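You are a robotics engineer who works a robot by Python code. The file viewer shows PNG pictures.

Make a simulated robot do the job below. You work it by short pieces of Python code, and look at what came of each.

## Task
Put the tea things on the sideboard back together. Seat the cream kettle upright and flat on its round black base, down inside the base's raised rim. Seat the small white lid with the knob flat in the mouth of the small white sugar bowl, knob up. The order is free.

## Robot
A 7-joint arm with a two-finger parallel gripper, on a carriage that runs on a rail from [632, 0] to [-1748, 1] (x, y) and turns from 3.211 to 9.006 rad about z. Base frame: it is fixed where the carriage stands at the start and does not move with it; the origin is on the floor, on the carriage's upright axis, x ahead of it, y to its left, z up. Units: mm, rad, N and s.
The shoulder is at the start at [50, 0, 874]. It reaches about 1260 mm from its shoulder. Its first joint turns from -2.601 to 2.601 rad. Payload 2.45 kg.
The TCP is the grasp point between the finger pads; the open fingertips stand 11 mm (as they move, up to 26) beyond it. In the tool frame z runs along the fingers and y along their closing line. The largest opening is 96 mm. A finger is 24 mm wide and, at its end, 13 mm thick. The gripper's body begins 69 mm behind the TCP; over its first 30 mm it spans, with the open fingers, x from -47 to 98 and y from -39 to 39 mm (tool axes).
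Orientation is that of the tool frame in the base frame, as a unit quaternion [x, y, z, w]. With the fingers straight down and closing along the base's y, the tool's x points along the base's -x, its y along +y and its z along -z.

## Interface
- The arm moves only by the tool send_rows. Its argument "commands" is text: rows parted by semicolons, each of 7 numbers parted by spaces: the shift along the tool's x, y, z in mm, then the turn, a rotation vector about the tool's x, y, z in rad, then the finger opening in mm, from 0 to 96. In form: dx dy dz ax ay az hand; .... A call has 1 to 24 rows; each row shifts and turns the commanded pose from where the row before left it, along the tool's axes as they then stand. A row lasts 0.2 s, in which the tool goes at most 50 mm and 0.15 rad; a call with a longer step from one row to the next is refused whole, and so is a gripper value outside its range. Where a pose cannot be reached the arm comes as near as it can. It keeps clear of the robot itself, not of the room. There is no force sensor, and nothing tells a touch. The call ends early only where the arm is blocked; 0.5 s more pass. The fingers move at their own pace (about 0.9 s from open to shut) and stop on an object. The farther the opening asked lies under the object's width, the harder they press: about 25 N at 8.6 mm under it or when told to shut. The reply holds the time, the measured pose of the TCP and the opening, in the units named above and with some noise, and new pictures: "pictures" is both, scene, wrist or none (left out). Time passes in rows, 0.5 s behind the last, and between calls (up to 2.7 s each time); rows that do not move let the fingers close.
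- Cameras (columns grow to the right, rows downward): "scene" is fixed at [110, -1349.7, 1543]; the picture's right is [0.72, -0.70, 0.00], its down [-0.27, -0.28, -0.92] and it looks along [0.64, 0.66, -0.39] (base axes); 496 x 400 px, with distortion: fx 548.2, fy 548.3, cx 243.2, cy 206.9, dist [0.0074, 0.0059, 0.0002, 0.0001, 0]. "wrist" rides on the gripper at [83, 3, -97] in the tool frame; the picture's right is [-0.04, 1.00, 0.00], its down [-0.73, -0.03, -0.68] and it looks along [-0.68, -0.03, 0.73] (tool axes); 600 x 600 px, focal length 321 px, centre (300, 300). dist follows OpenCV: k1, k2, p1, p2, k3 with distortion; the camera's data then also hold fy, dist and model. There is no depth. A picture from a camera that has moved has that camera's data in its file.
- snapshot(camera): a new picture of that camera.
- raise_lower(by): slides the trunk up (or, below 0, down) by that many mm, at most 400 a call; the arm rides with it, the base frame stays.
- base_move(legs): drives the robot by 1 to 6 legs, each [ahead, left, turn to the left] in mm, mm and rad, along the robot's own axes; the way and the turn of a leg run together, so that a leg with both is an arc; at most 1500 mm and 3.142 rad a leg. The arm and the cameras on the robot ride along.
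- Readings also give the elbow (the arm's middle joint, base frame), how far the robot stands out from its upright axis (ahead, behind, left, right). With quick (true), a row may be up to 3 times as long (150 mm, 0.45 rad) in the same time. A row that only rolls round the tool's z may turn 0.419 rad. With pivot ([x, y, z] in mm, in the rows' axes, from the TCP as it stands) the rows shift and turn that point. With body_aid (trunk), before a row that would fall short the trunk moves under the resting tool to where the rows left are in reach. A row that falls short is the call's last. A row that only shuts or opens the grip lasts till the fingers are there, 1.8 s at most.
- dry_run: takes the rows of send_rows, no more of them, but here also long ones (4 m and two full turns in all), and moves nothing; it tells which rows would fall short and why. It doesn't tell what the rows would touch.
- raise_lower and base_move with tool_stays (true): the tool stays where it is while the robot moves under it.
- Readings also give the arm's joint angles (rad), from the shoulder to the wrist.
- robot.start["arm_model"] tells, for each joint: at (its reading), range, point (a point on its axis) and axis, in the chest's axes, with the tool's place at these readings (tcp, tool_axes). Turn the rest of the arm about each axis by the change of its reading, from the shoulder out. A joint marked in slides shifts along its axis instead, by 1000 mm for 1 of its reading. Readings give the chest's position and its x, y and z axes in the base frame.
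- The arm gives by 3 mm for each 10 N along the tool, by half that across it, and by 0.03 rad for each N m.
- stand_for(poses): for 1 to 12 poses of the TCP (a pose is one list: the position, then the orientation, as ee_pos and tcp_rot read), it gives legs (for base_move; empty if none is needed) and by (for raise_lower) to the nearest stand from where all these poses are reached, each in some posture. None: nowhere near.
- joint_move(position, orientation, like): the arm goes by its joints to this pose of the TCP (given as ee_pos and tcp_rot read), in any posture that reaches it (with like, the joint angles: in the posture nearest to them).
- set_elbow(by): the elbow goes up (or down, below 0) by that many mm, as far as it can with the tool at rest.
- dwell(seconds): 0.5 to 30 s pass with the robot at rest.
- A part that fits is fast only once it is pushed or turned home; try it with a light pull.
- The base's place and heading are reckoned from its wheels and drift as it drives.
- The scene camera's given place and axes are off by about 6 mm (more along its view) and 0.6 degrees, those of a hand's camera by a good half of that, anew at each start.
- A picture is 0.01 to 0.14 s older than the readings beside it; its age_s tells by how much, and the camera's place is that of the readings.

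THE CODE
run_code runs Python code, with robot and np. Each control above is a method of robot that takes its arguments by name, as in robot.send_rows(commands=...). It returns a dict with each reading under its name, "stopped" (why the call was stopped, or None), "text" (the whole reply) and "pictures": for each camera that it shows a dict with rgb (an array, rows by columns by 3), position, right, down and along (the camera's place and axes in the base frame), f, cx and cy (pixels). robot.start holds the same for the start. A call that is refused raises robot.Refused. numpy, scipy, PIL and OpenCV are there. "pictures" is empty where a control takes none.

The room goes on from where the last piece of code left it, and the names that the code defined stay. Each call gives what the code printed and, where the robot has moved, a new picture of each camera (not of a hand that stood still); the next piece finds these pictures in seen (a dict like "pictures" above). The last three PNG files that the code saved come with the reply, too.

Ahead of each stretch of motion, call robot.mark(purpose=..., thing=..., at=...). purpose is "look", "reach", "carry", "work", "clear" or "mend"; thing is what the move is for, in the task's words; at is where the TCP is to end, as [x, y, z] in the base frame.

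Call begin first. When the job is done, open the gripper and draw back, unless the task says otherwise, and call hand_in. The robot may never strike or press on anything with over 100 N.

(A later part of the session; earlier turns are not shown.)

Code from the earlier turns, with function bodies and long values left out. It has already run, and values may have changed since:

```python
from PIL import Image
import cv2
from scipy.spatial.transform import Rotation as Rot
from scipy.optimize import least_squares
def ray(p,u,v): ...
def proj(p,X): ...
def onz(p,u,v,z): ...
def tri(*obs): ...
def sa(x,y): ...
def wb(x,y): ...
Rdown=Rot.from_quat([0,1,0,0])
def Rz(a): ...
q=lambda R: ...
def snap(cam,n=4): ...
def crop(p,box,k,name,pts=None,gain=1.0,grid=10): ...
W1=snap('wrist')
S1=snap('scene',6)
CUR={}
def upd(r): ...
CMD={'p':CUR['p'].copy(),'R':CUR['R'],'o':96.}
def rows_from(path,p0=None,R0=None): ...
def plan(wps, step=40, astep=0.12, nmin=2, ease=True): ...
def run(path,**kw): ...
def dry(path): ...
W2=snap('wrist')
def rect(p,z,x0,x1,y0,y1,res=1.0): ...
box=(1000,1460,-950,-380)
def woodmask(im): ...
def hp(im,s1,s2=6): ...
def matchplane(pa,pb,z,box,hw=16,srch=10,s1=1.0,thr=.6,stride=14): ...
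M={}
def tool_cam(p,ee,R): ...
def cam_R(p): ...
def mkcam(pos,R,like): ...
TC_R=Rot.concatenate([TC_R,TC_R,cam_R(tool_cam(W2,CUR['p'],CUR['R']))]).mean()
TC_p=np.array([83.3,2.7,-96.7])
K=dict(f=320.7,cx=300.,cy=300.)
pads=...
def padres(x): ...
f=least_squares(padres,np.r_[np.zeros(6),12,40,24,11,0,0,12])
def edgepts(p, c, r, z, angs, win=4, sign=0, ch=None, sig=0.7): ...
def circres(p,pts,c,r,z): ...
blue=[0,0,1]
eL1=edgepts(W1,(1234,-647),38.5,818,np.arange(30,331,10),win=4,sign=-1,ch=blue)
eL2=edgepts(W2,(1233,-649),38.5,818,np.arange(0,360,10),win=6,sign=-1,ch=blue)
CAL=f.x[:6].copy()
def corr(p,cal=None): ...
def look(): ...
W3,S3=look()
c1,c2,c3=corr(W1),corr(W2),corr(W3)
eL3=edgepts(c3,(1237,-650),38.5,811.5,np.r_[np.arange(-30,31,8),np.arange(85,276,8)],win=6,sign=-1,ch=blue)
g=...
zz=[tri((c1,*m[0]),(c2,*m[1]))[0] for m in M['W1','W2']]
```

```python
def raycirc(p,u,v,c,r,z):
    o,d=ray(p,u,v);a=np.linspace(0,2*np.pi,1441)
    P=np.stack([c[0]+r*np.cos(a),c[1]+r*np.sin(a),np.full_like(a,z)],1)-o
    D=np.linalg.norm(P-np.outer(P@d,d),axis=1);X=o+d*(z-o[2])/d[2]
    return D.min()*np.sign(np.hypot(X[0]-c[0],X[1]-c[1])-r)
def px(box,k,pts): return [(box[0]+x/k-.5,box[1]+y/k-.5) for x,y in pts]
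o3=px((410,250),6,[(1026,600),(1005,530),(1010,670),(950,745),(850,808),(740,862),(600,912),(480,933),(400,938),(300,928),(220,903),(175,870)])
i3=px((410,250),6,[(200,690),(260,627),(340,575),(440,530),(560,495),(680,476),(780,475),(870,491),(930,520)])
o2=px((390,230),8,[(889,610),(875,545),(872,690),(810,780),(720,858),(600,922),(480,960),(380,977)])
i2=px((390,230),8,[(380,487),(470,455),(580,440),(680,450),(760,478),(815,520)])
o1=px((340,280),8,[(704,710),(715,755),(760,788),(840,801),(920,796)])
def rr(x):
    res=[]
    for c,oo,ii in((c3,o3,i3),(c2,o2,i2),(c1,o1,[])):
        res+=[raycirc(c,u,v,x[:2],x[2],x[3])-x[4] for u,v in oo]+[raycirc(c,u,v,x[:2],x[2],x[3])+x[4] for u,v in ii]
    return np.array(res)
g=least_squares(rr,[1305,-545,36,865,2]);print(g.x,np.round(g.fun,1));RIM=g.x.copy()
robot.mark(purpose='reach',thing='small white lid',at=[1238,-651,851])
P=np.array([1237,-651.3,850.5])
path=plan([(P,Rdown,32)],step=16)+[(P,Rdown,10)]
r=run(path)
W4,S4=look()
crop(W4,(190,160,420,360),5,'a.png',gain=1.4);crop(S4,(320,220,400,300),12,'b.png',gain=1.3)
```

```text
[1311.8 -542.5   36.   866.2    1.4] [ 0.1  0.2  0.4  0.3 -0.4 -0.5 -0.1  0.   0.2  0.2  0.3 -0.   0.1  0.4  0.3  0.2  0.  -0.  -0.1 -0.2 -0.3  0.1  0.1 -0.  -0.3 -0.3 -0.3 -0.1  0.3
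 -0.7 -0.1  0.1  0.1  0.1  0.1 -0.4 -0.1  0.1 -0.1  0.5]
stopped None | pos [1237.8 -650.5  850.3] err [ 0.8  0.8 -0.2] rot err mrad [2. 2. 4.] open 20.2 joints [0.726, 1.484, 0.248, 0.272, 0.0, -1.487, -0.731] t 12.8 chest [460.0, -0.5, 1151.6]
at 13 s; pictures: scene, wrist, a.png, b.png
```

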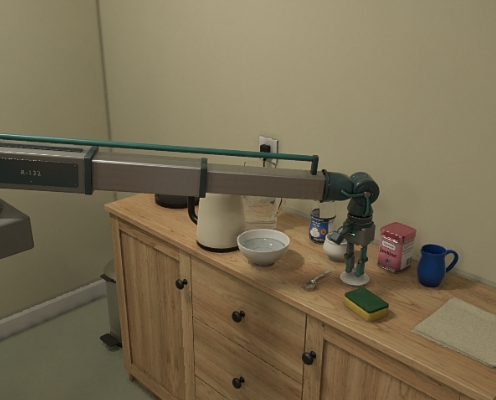

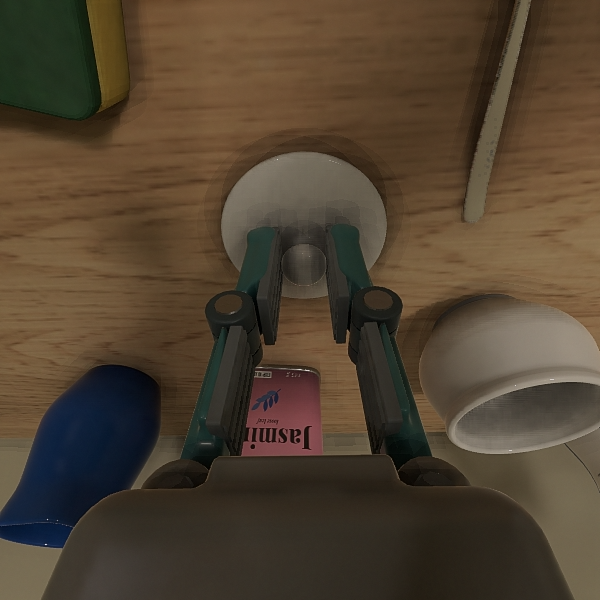

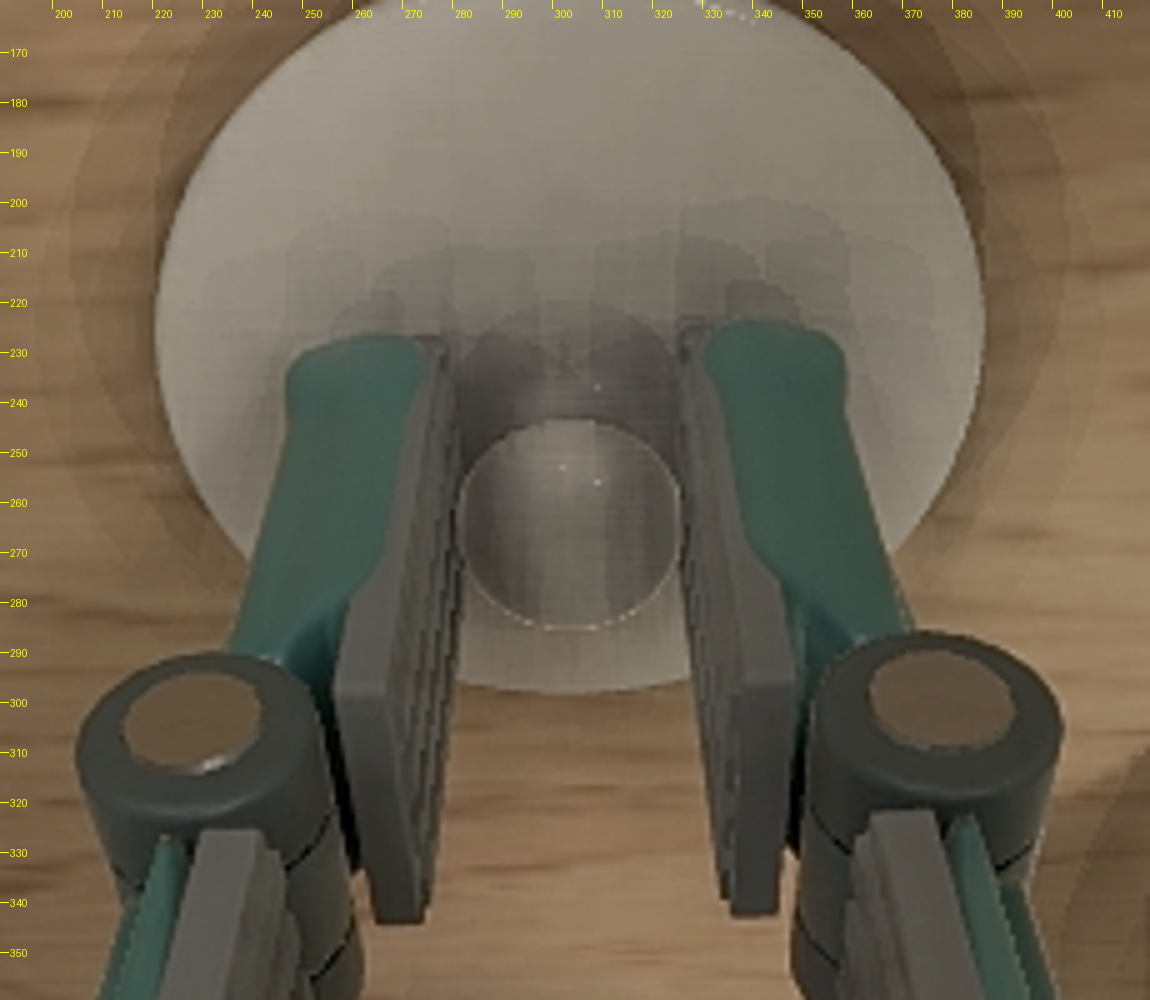

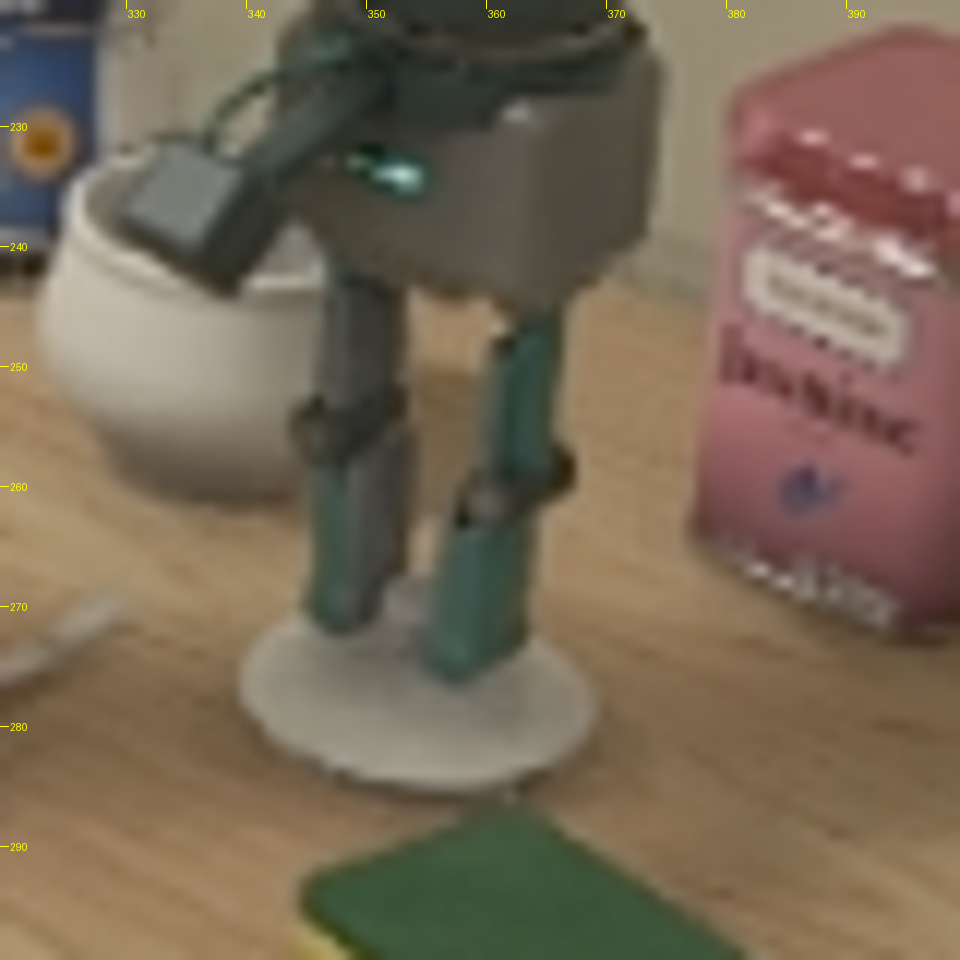

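```python
c4=corr(W4)
angs=np.r_[np.arange(75,286,8)]
eL4=edgepts(c4,(1238.5,-650.8),38.6,809.5,angs,win=6,sign=-1,ch=blue)
TCc=mkcam(TC_p+CAL[:3],Rot.from_rotvec(CAL[3:6]/1000)*TC_R,K)
g=least_squares(lambda x:circres(TCc,eL4,x[:2],38.6,x[2]),[0,0,41],loss='soft_l1',f_scale=.4);print('lid in tool',g.x,np.std(g.fun))
g=least_squares(lambda x:circres(c4,eL4,x[:2],38.6,x[2]),[1238,-650,810],loss='soft_l1',f_scale=.4);print('lid world',g.x,np.std(g.fun))
robot.mark(purpose='carry',thing='small white lid',at=[1311,-543,936])
r=run(plan([([1239,-649,895],Rdown,10),([1265,-611,942],Rdown,10),([1310.5,-543,936],Rdown,10)],step=30))
W5,S5=look()
crop(W5,(190,100,420,360),4,'a.png',gain=1.4);crop(S5,(300,195,380,275),12,'b.png',gain=1.3)
```

```text
lid in tool [-2.2  0.1 41. ] 0.05514569436749239
lid world [1239.7 -650.2  809.4] 0.04971936362310739
stopped None | pos [1312.3 -541.8  935.2] err [ 1.8  1.2 -0.8] rot err mrad [2. 2. 4.] open 20.2 joints [0.59, 1.573, 0.243, 0.265, 0.0, -1.574, -0.597] t 14.9 chest [460.1, -0.6, 1151.6]
at 15 s; pictures: scene, wrist, a.png, b.png
```

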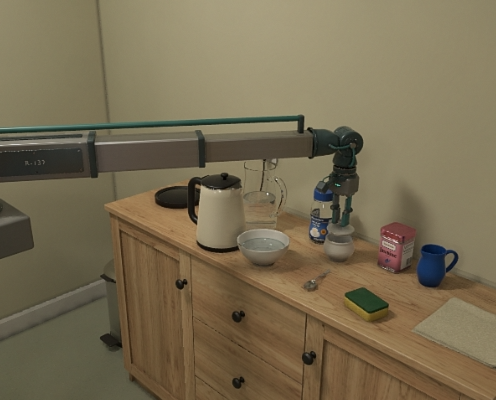

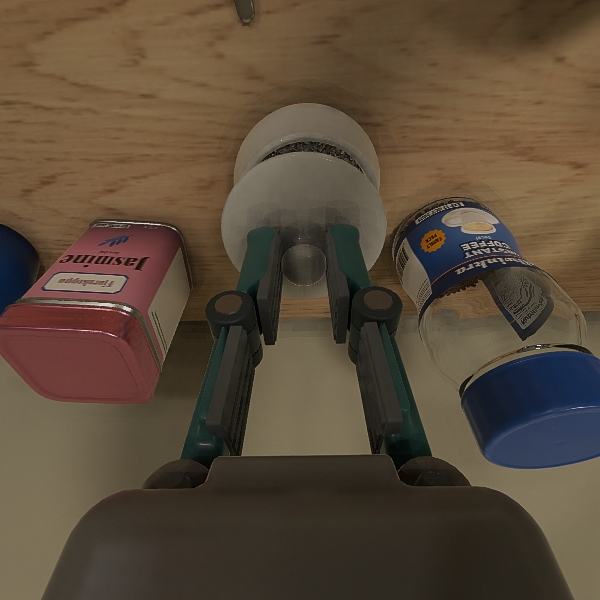

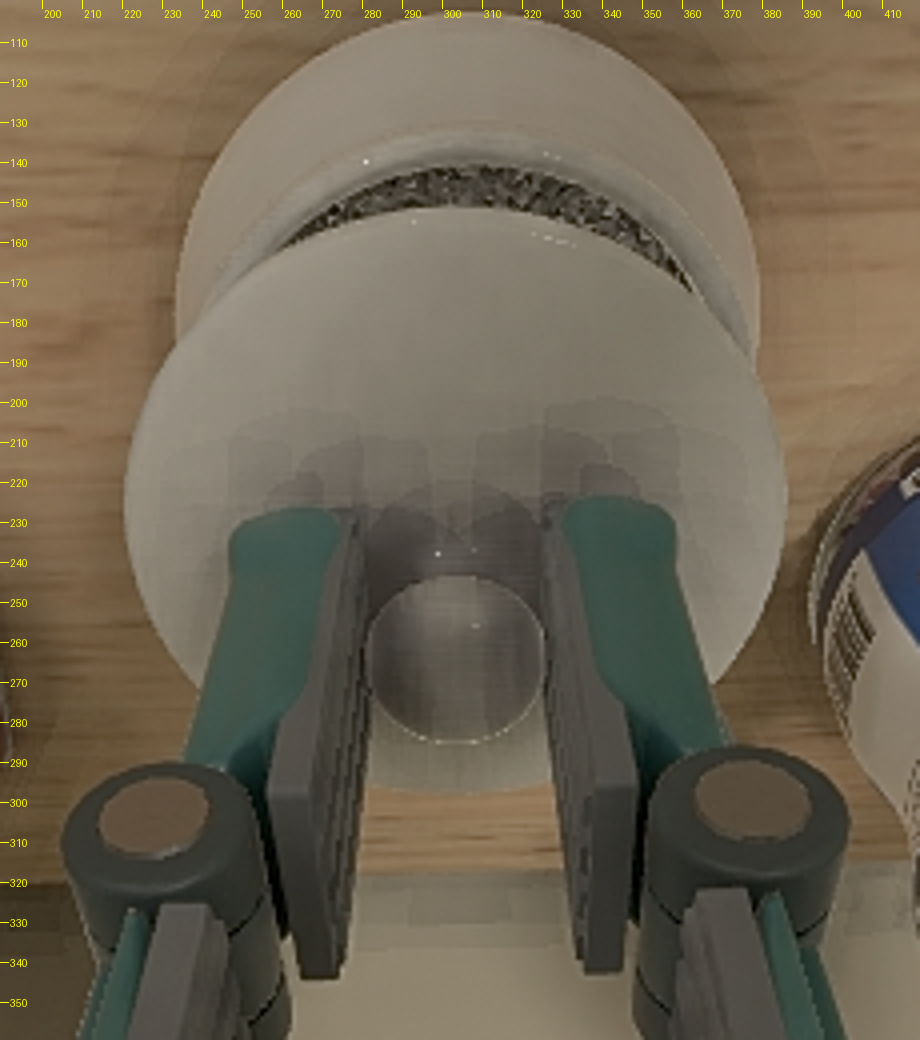

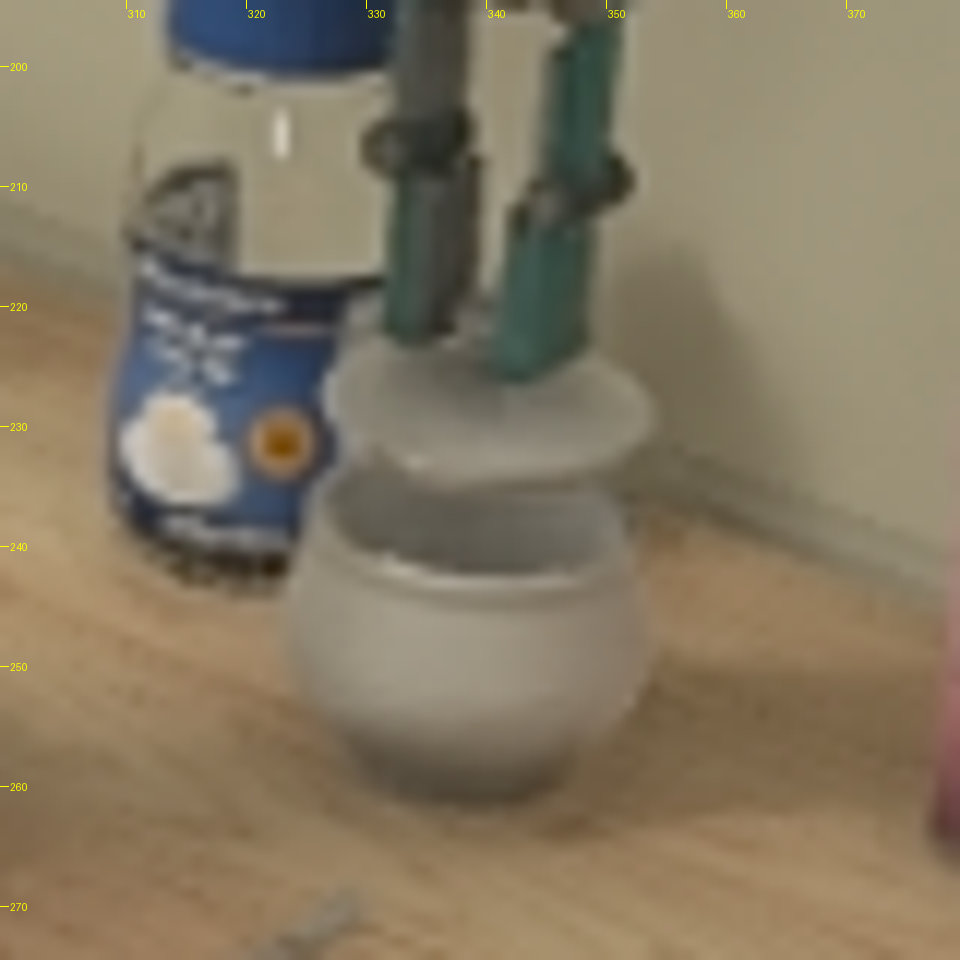

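```python
c5=corr(W5)
print('TCP from cam',[ (w['position']-(cam_R(w)*TC_R.inv()).apply(TC_p)) for w in (W4,W5)],[((cam_R(w)*TC_R.inv())*Rdown.inv()).as_rotvec()*1000 for w in (W4,W5)])
eL5=edgepts(c5,(1314,-541.8),38.6,894.3,np.r_[np.arange(70,110,6),np.arange(150,215,6),np.arange(250,290,6)],win=4,sign=-1,ch=blue)
g=least_squares(lambda x:circres(c5,eL5,x[:2],38.6,x[2]),[1312,-542,894],loss='soft_l1',f_scale=.3);print('lid world',g.x,np.std(g.fun))
i5=px((190,100),4,[(285,243),(330,206),(400,175),(470,164),(540,171),(600,196),(650,236),(693,290)])
for z in (864,866.2,868):
    g=least_squares(lambda x:[raycirc(c5,u,v,x,36,z)+1.4 for u,v in i5],[1311,-542]);print(z,g.x,np.round(g.fun,1))
def rr2(x): return np.r_[rr(x),[2*(raycirc(c5,u,v,x[:2],x[2],x[3])+x[4]) for u,v in i5]]
g=least_squares(rr2,RIM);print(g.x,np.round(g.fun,1))
a=np.radians(np.arange(0,360,6))
circ=lambda c,r,z: np.stack([c[0]+r*np.cos(a),c[1]+r*np.sin(a),np.full_like(a,z)],1)
crop(W5,(215,95,395,215),7,'a.png',gain=1.4,pts=np.vstack([eL5,i5,proj(c5,circ(RIM[:2],37.4,866.2))]))
```

```text
TCP from cam [array([1237.5, -650.4,  850.3]), array([1312.1, -541.8,  936.4])] [array([3.6, 1.8, 1.5]), array([ 2.7, -0. ,  2.8])]
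lid world [1314.1 -541.6  895.6] 0.15714768085067354
864 [1315.6 -539.7] [-0.2 -0.1 -0.   0.1  0.3  0.1 -0.2 -0.2]
866.2 [1315.  -539.7] [-0.3 -0.1  0.   0.2  0.3  0.2 -0.2 -0.3]
868 [1314.5 -539.8] [-0.4 -0.1  0.   0.2  0.4  0.2 -0.2 -0.4]
[1316.1 -539.7   36.7  862.4    1.8] [ 0.6  0.3  0.9  0.9  0.1  0.   0.5  0.6  0.7  0.7  0.7  0.3  0.1  0.3  0.2  0.1 -0.1 -0.1 -0.   0.1  0.2 -0.5 -0.4 -0.7 -1.  -1.  -0.9 -0.7 -0.2
  0.1  0.7  0.9  0.7  0.6  0.4 -0.7 -0.1  0.2 -0.1  0.5 -0.7 -0.4 -0.3 -0.   0.4  0.1 -0.5 -0.3]
at 15 s; pictures: a.png
```

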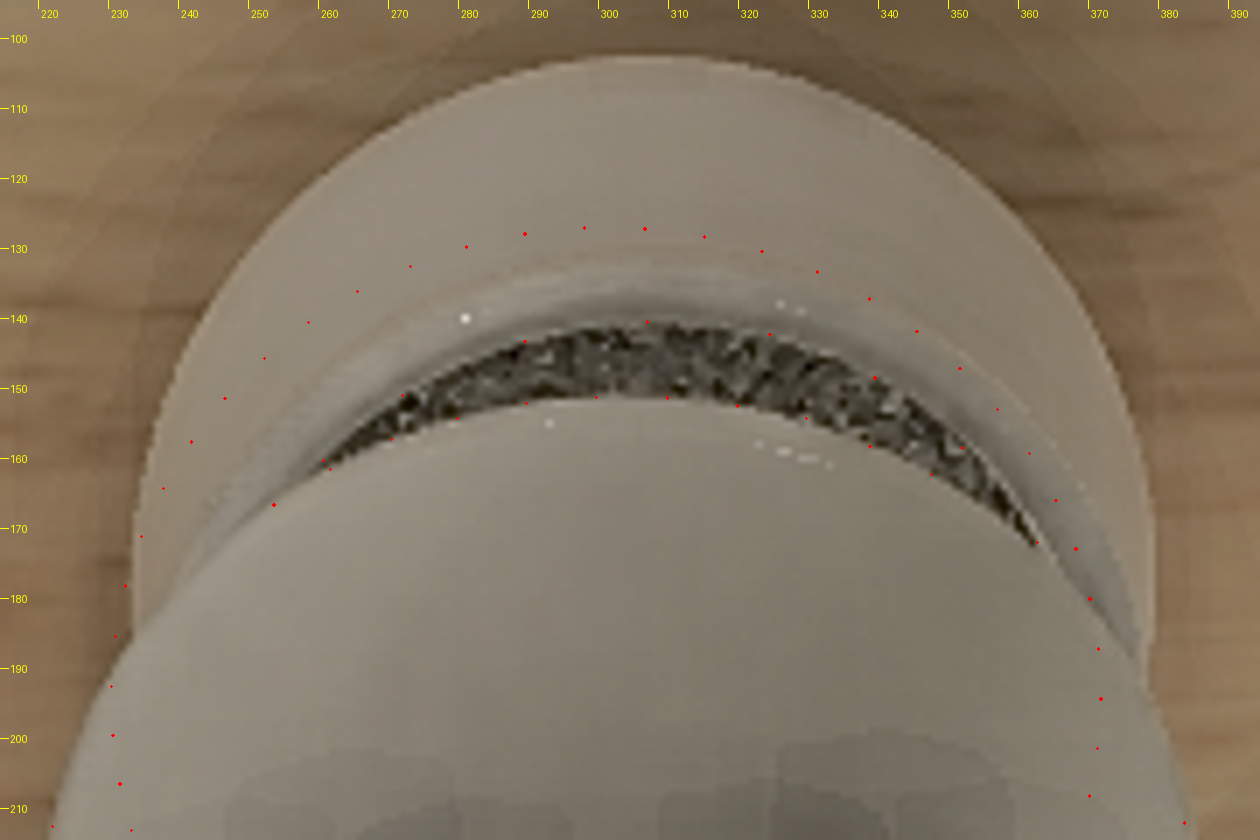

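```python
robot.mark(purpose='carry',thing='small white lid',at=[1312,-540,909])
r=run([(np.array([1310.7,-541.3,928]),Rdown,10),(np.array([1310.7,-541.1,920]),Rdown,10),(np.array([1310.7,-541.1,914]),Rdown,10),(np.array([1310.7,-541.1,910.5]),Rdown,10),(np.array([1310.7,-541.1,908.5]),Rdown,10)])
W6,S6=look()
c6=corr(W6)
print('TCP from cam',[ (w['position']-(cam_R(w)*TC_R.inv()).apply(TC_p)) for w in (W6,)])
crop(W6,(190,100,420,360),4,'a.png',gain=1.4);crop(S6,(300,195,380,275),12,'b.png',gain=1.3)
d=np.abs(W6['rgb'].astype(float)-W5['rgb'])
Image.fromarray(np.clip(d*5,0,255).astype(np.uint8)).crop((190,100,420,360)).resize((920,1040)).save('c.png')
```

```text
stopped None | pos [1314.  -539.   912.2] err [3.3 2.1 3.7] rot err mrad [0. 0. 4.] open 20.2 joints [0.588, 1.546, 0.243, 0.265, 0.0, -1.548, -0.595] t 16.1 chest [459.9, -0.3, 1151.8]
TCP from cam [array([1311.6, -539.2,  912.8])]
at 16 s; pictures: scene, wrist, a.png, b.png, c.png
```

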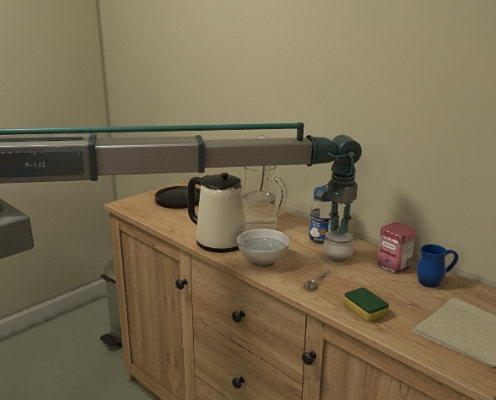

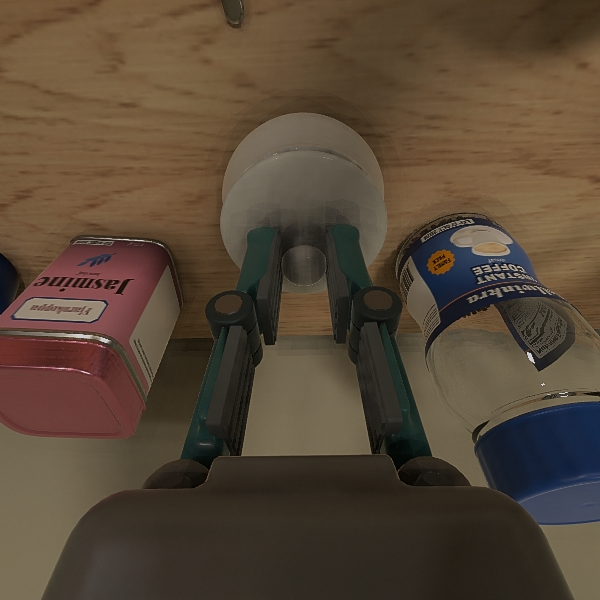

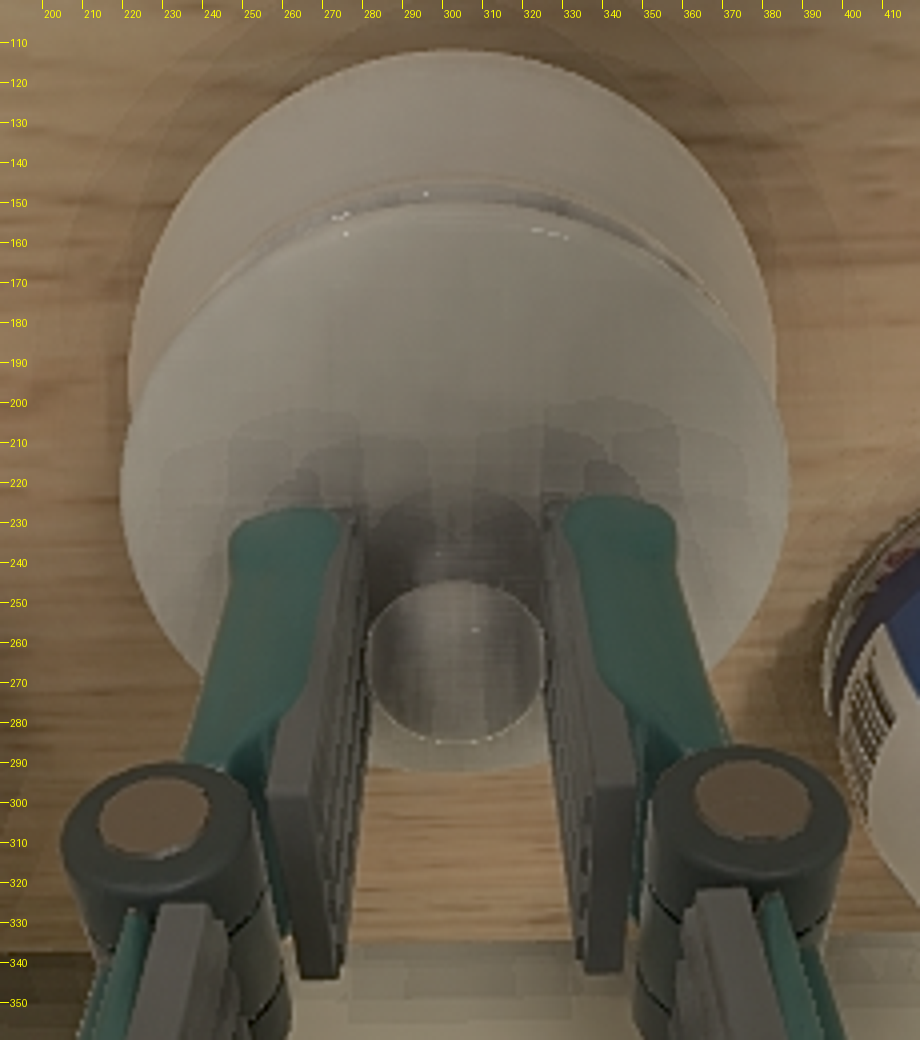

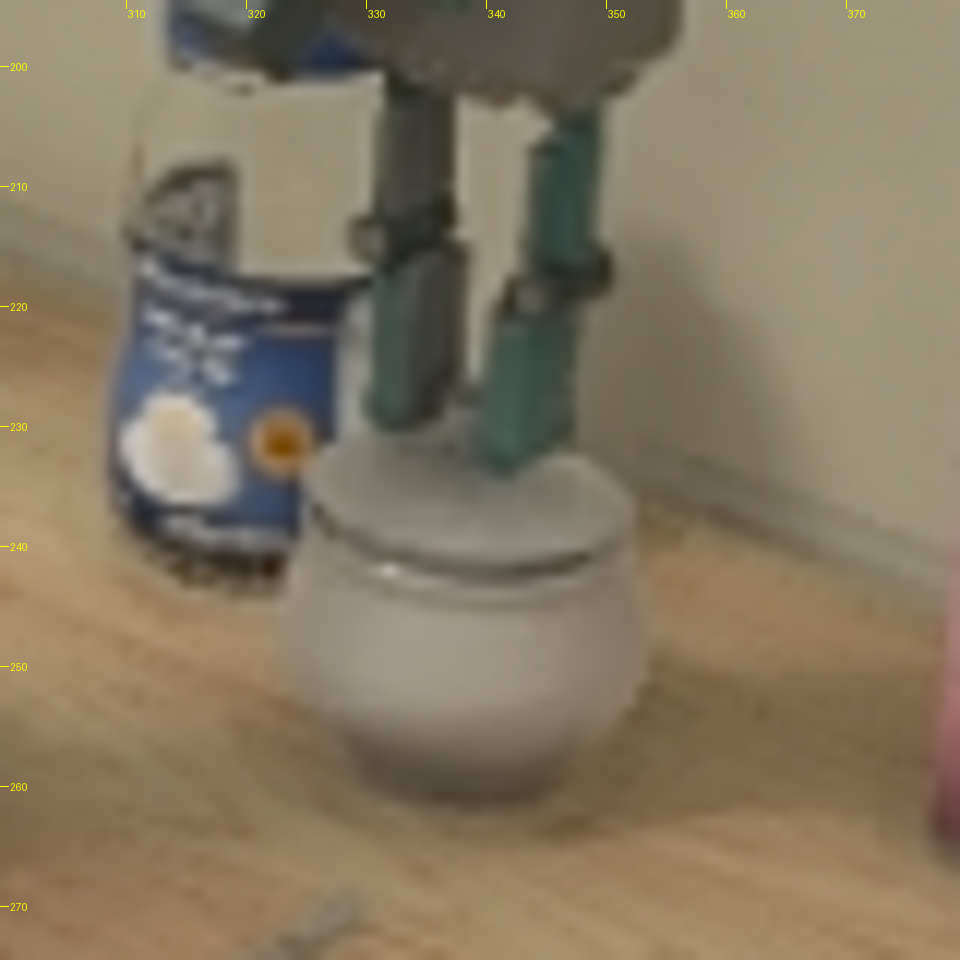

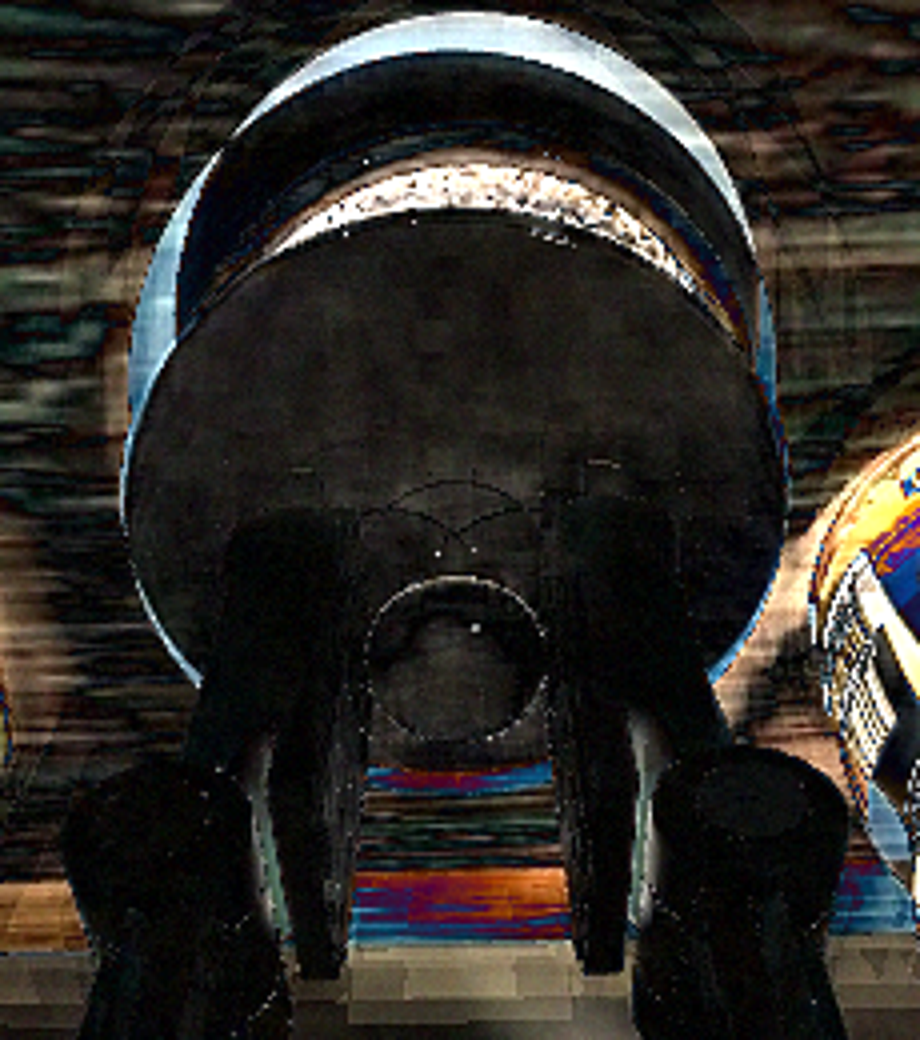

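```python
def circ3res(p,pts,c,r,tilt):
    R=Rot.from_rotvec([tilt[0],tilt[1],0]);n=R.apply([0,0,1]);res=[]
    for u,v in pts:
        o,d=ray(p,u,v);X=o+d*((np.array(c)-o)@n)/(d@n);res.append(np.linalg.norm(X-c)-r)
    return np.array(res)
e6=np.vstack([edgepts(c6,(1312,-539.2),38.6,872,np.r_[np.arange(66,105,5),np.arange(255,295,5),np.arange(-15,16,5)],win=6,sign=-1,ch=blue),px((190,100),4,[(300,250),(380,215),(460,203),(540,209),(620,239),(700,293)])])
g=least_squares(lambda x:circ3res(c6,e6,x[:3],38.6,[0,x[3]/100]),[1312,-539,872,0],loss='soft_l1',f_scale=.3);print('lid6',g.x,np.round(g.fun,1))
e5=np.vstack([eL5,edgepts(c5,(1314,-541.6),38.6,895.6,np.arange(-15,16,5),win=4,sign=-1,ch=blue)])
g=least_squares(lambda x:circ3res(c5,e5,x[:3],38.6,[0,x[3]/100]),[1312,-539,895,0],loss='soft_l1',f_scale=.3);print('lid5',g.x,np.round(g.fun,1))
# bowl belly as sphere-like torus, in views 5 and 6
crop(W6,(215,105,395,225),7,'a.png',gain=1.0,pts=np.vstack([e6,proj(c6,circ((1314.4,-539.7),38.3,866.2))]))
p=dict(W6);p['rgb']=np.clip((W6['rgb'].astype(float)-80)*3.5,0,255).astype(np.uint8);crop(p,(215,105,395,225),7,'b.png')
p=dict(W5);p['rgb']=np.clip((W5['rgb'].astype(float)-80)*3.5,0,255).astype(np.uint8);crop(p,(215,95,395,215),7,'c.png')
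```

```text
lid6 [1312.6 -539.1  872.     5.2] [-0.  -0.1 -0.  -0.  -0.   0.1 -0.1  0.   0.2  0.1  0.  -0.  -0.  -0.  -0.1 -0.  -0.8  2.7  2.2  0.3 -0.1 -0.4 -0.4 -1.1 -0.3  0.1  0.3  0.1  0. ]
lid5 [1314.3 -541.6  895.5   -1.8] [ 0.1 -0.1 -0.   0.1  0.1  0.1 -0.6 -0.  -0.1  0.2  0.   0.  -0.   0.   0.   0.  -0.  -0.1 -0.1  0.1  0.1  0.  -0.1 -0.   0.   0.3  0.  -0.2 -0.4
  0.1  0.1]
at 16 s; pictures: a.png, b.png, c.png
```

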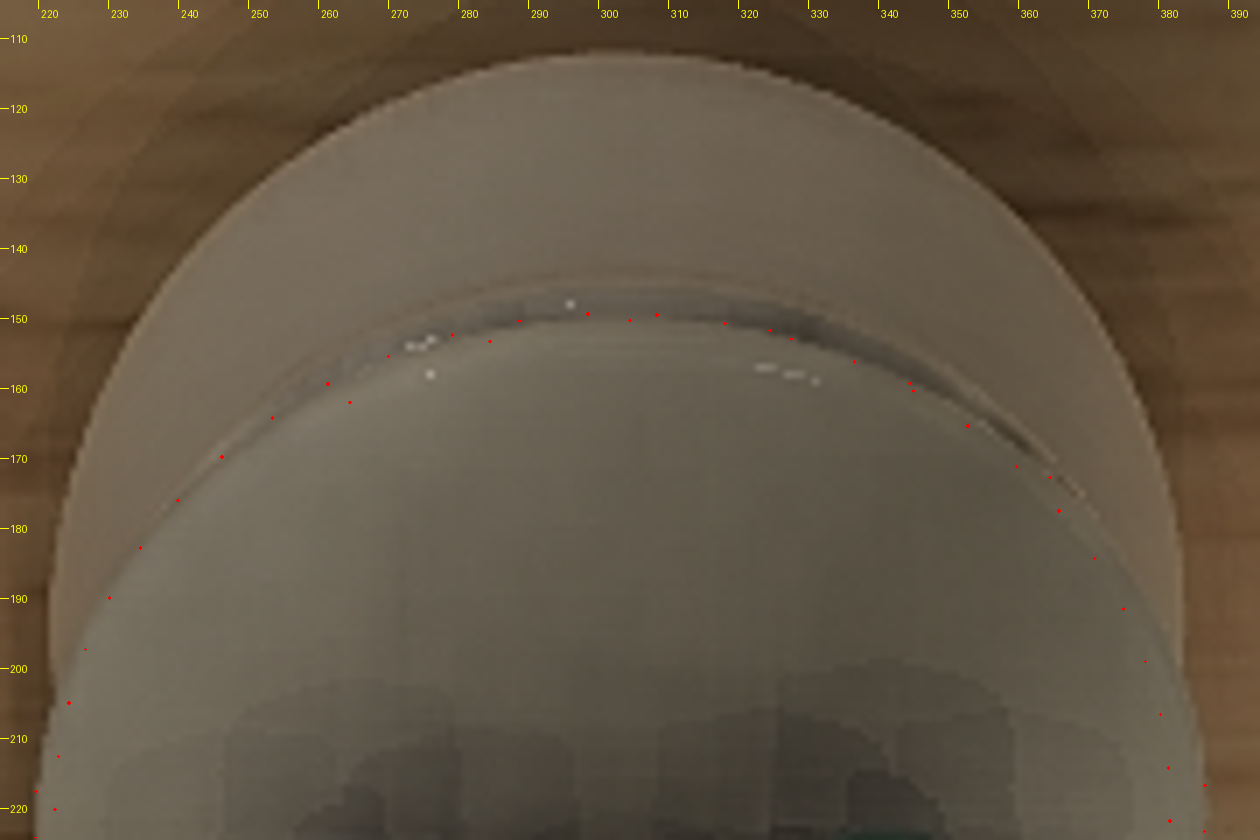

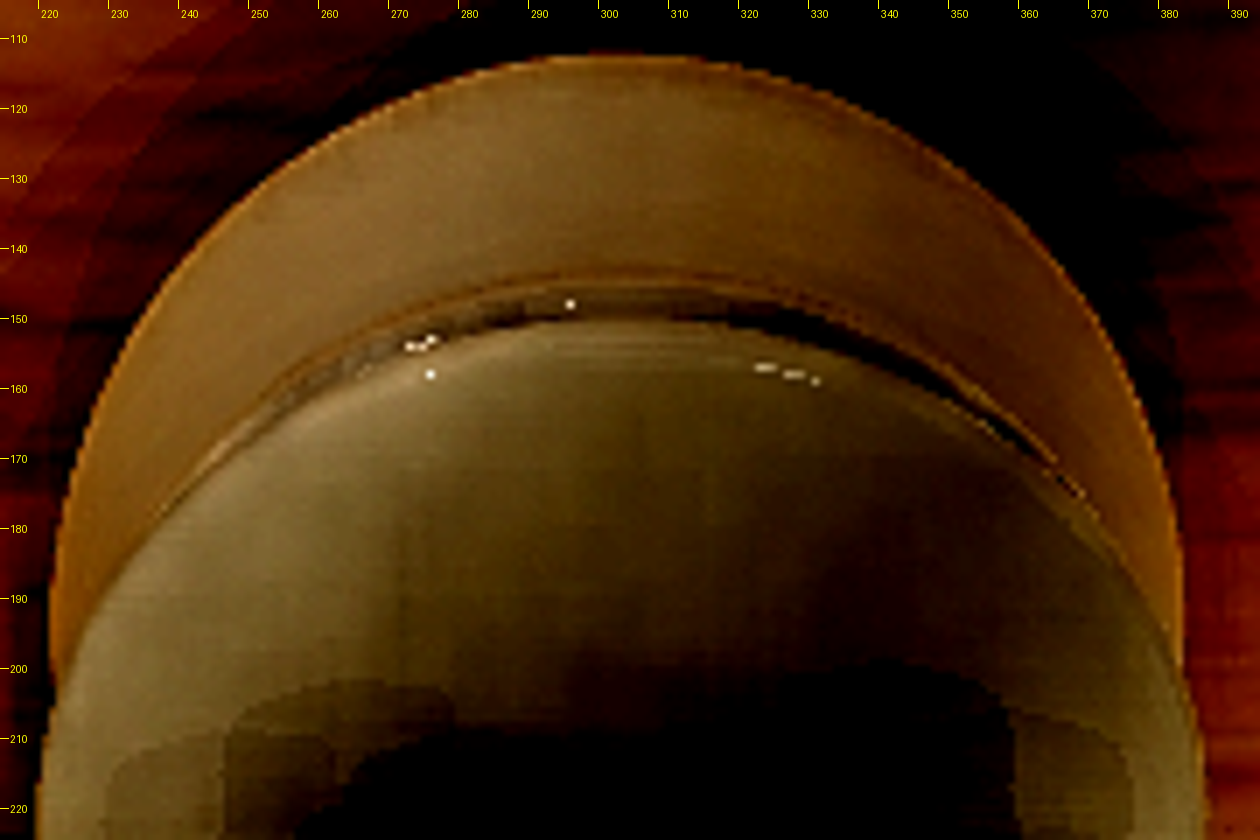

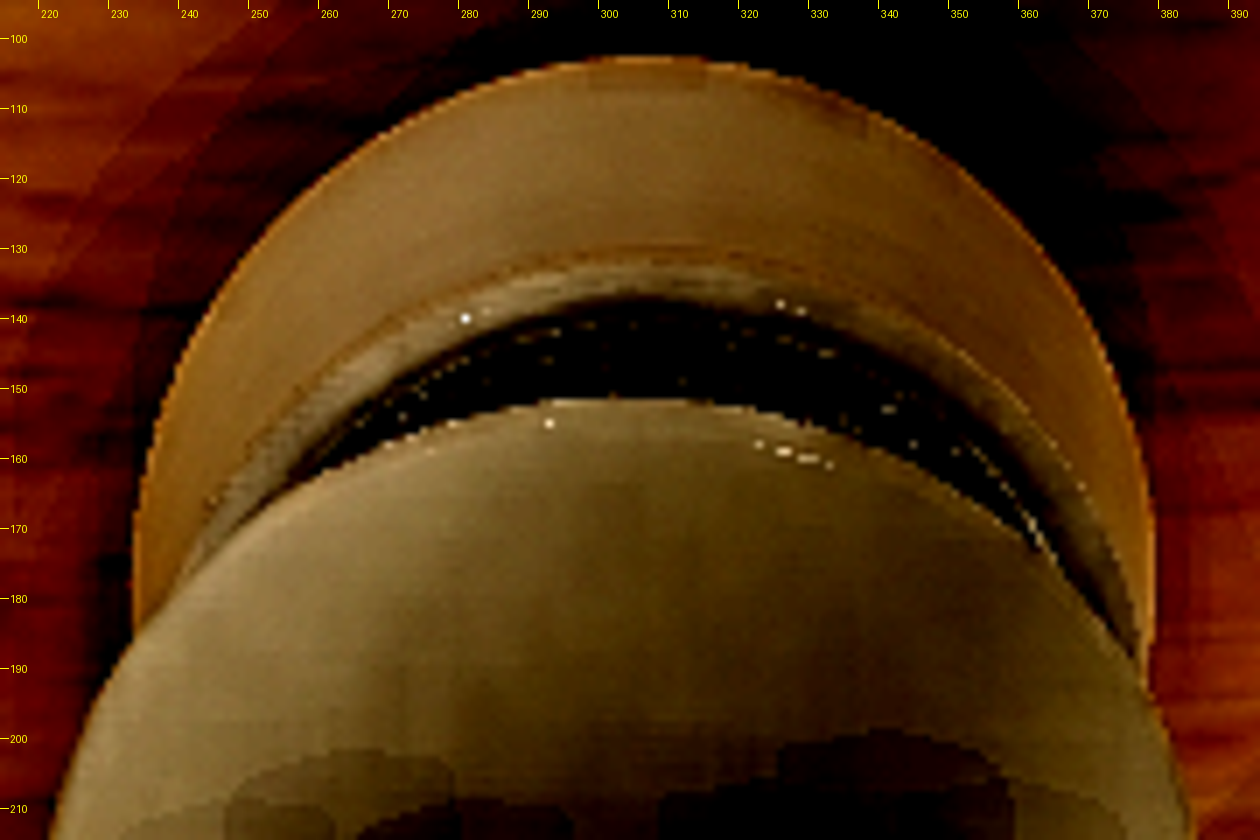

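```python
robot.mark(purpose='carry',thing='small white lid',at=[1314,-540,908])
r=run([(np.array([1311.5,-541.2,912]),Rdown,10),(np.array([1313.2,-541.3,912.5]),Rdown,10),(np.array([1313.2,-541.3,910]),Rdown,10),(np.array([1313.0,-541.3,908]),Rdown,10)])
W7,S7=look();c7=corr(W7)
print('TCP from cam',[ (w['position']-(cam_R(w)*TC_R.inv()).apply(TC_p)) for w in (W7,)])
crop(W7,(190,100,420,360),4,'a.png',gain=1.4);crop(S7,(300,195,380,275),12,'b.png',gain=1.3)
```

```text
stopped None | pos [1314.2 -540.3  911.3] err [1.2 1.  3.3] rot err mrad [2. 2. 4.] open 20.2 joints [0.588, 1.546, 0.244, 0.267, 0.0, -1.548, -0.593] t 17.1 chest [459.7, -0.3, 1151.7]
TCP from cam [array([1315.2, -540.2,  912.1])]
at 17 s; pictures: scene, wrist, a.png, b.png
```

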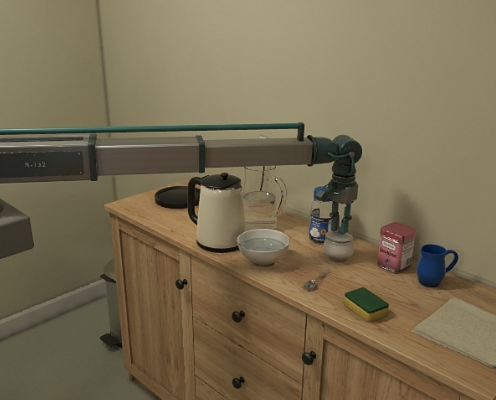

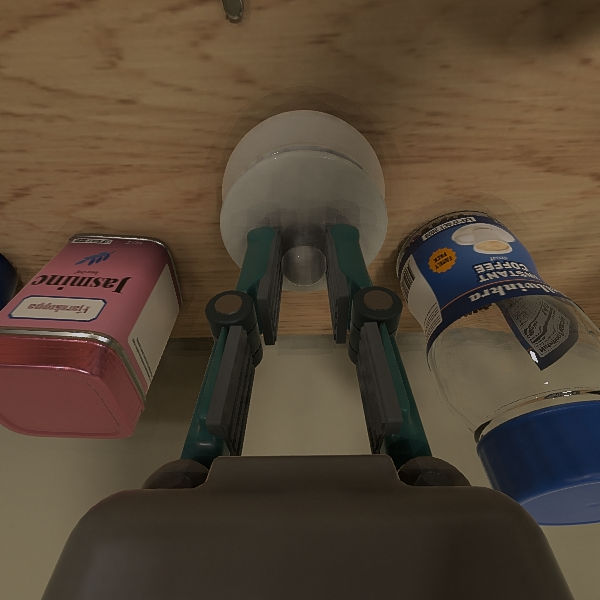

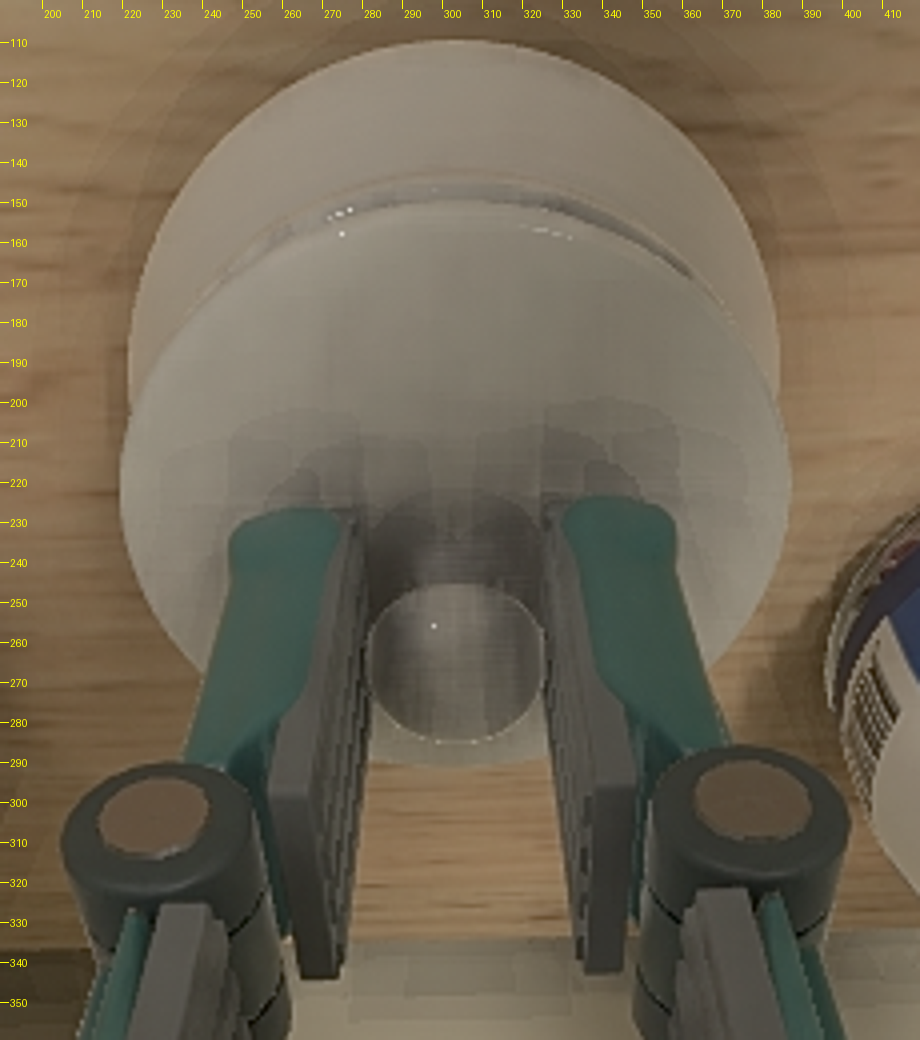

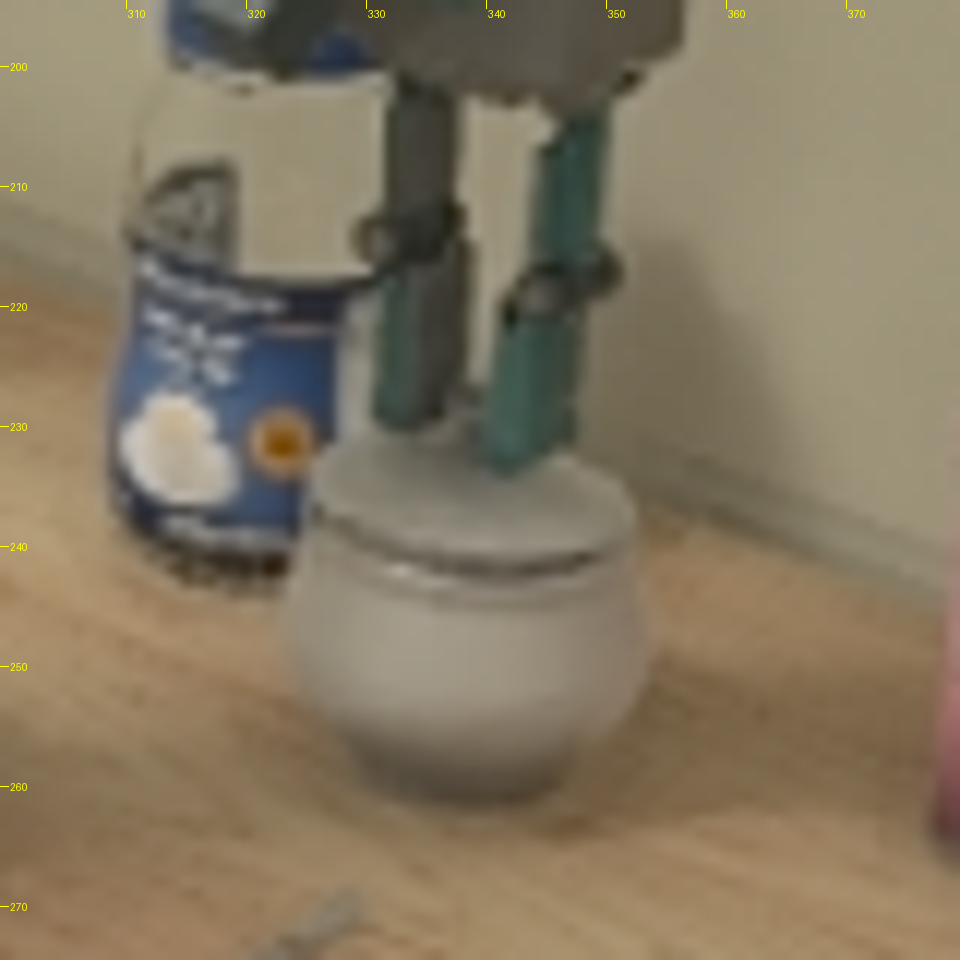

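```python
views={'1':W1,'2':W2,'3':W3,'4':W4,'5':W5,'6':W6,'7':W7}
C={k:corr(v) for k,v in views.items()}
box2=(1050,1460,-950,-330)
MM={}
for a_,b_ in [('1','2'),('2','3'),('3','4'),('2','4'),('2','5'),('3','5'),('4','5'),('1','5'),('5','6'),('5','7'),('6','7'),('4','6'),('2','6'),('3','7')]:
    MM[a_,b_]=matchplane(C[a_],C[b_],800,box2,hw=13,s1=1.2 if a_=='1' else .9,srch=7,thr=.75,stride=13);print(a_,b_,len(MM[a_,b_]),end='; ')
def onz_v(p,uv,z):
    d=np.outer((uv[:,0]-p['cx'])/p['f'],p['right'])+np.outer((uv[:,1]-p['cy'])/p['f'],p['down'])+p['along']
    return p['position']+d*((z-p['position'][2])/d[:,2])[:,None]
def adj(w,cal,dv):
    Rt=cam_R(w)*TC_R.inv();tcp=w['position']-Rt.apply(TC_p)
    Rt=Rot.from_rotvec(dv[3:]/1000)*Rt;tcp=tcp+dv[:3]
    c=mkcam(tcp+Rt.apply(TC_p+cal[:3]),Rt*Rot.from_rotvec(cal[3:6]/1000)*TC_R,w);c['tcp']=tcp;c['Rt']=Rt;return c
def BA(views,MM,x0=None):
    keys=list(views);UV={k:(np.array([m[0] for m in v]),np.array([m[1] for m in v])) for k,v in MM.items() if len(v)}
    def cams(x): return {k:adj(views[k],x[:6],x[14+6*i:20+6*i]) for i,k in enumerate(keys)}
    def res(x):
        c=cams(x);out=[]
        for (a_,b_),(ua,ub) in UV.items():
            d=(onz_v(c[a_],ua,x[13])-onz_v(c[b_],ub,x[13]))[:,:2]/[.25,.6]
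            d=d.ravel();out.append(np.sign(d)*np.sqrt(2*(np.sqrt(1+d*d)-1)+1e-12)*min(1,np.sqrt(30/len(ua))))
        out.append(padres(x[:13]));out.append((x[14:].reshape(-1,6)/[.8,.8,.6,2,2,2]).ravel())
        return np.concatenate(out)
    x=np.r_[f.x,800,np.zeros(6*len(keys))]
    g=least_squares(res,x);return cams(g.x),g.x
CB,xb=BA(views,MM);print();print(xb[:14]);print(xb[14:].reshape(-1,6))
for k in CB: print(k,CB[k]['tcp'],(CB[k]['Rt']*Rdown.inv()).as_rotvec()*1000, views[k].get('cmd'))
ims=[]
for Sx in (S1,S5,S6,S7): ims.append(np.array(Image.fromarray(Sx['rgb']).crop((315,222,362,268)).resize((611,598),Image.BICUBIC)))
Image.fromarray(np.clip(np.vstack([np.hstack(ims[:2]),np.hstack(ims[2:])])*1.3,0,255).astype(np.uint8)).save('a.png')
```

```text
1 2 133; 2 3 116; 3 4 69; 2 4 58; 2 5 38; 3 5 9; 4 5 1; 1 5 30; 5 6 99; 5 7 99; 6 7 110; 4 6 1; 2 6 39; 3 7 10; 
[ -4.2  -0.2   6.3   4.1  -1.7   3.1  12.3  42.5  25.3  10.8   0.3   1.8  11.4 798.9]
[[-0.4  0.  -0.4 -0.6 -0.9 -0.8]
 [ 0.6  1.   0.6  0.5 -1.3  0.9]
 [ 0.5  0.1  0.   0.4 -0.3  1.4]
 [-0.3  0.   0.2 -1.   0.8  0.9]
 [ 0.  -0.5 -0.1 -0.9  0.6 -1.2]
 [ 0.7 -0.6 -0.4 -1.2 -0.2  1.1]
 [-1.1  0.  -0.1  1.   1.  -1.4]]
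1 [ 958.4 -764.5 1078.4] [-3.5 -1.7 -4.2] None
2 [1211.1 -646.2  945.2] [ 0.4  3.4 -5.2] None
3 [1236.5 -649.6  880.6] [ 1.7  2.2 -5.6] [1236.  -650.5  880. ]
4 [1237.2 -650.4  850.6] [2.5 2.6 2.4] [1237.  -651.3  850.5]
5 [1312.1 -542.3  936.3] [1.8 0.6 1.7] [1310.5 -543.   936. ]
6 [1312.3 -539.8  912.4] [1.1 0.6 1.8] [1310.7 -541.1  908.5]
7 [1314.1 -540.1  912. ] [2.5 1.3 1.9] [1313.  -541.3  908. ]
at 17 s; pictures: a.png
```

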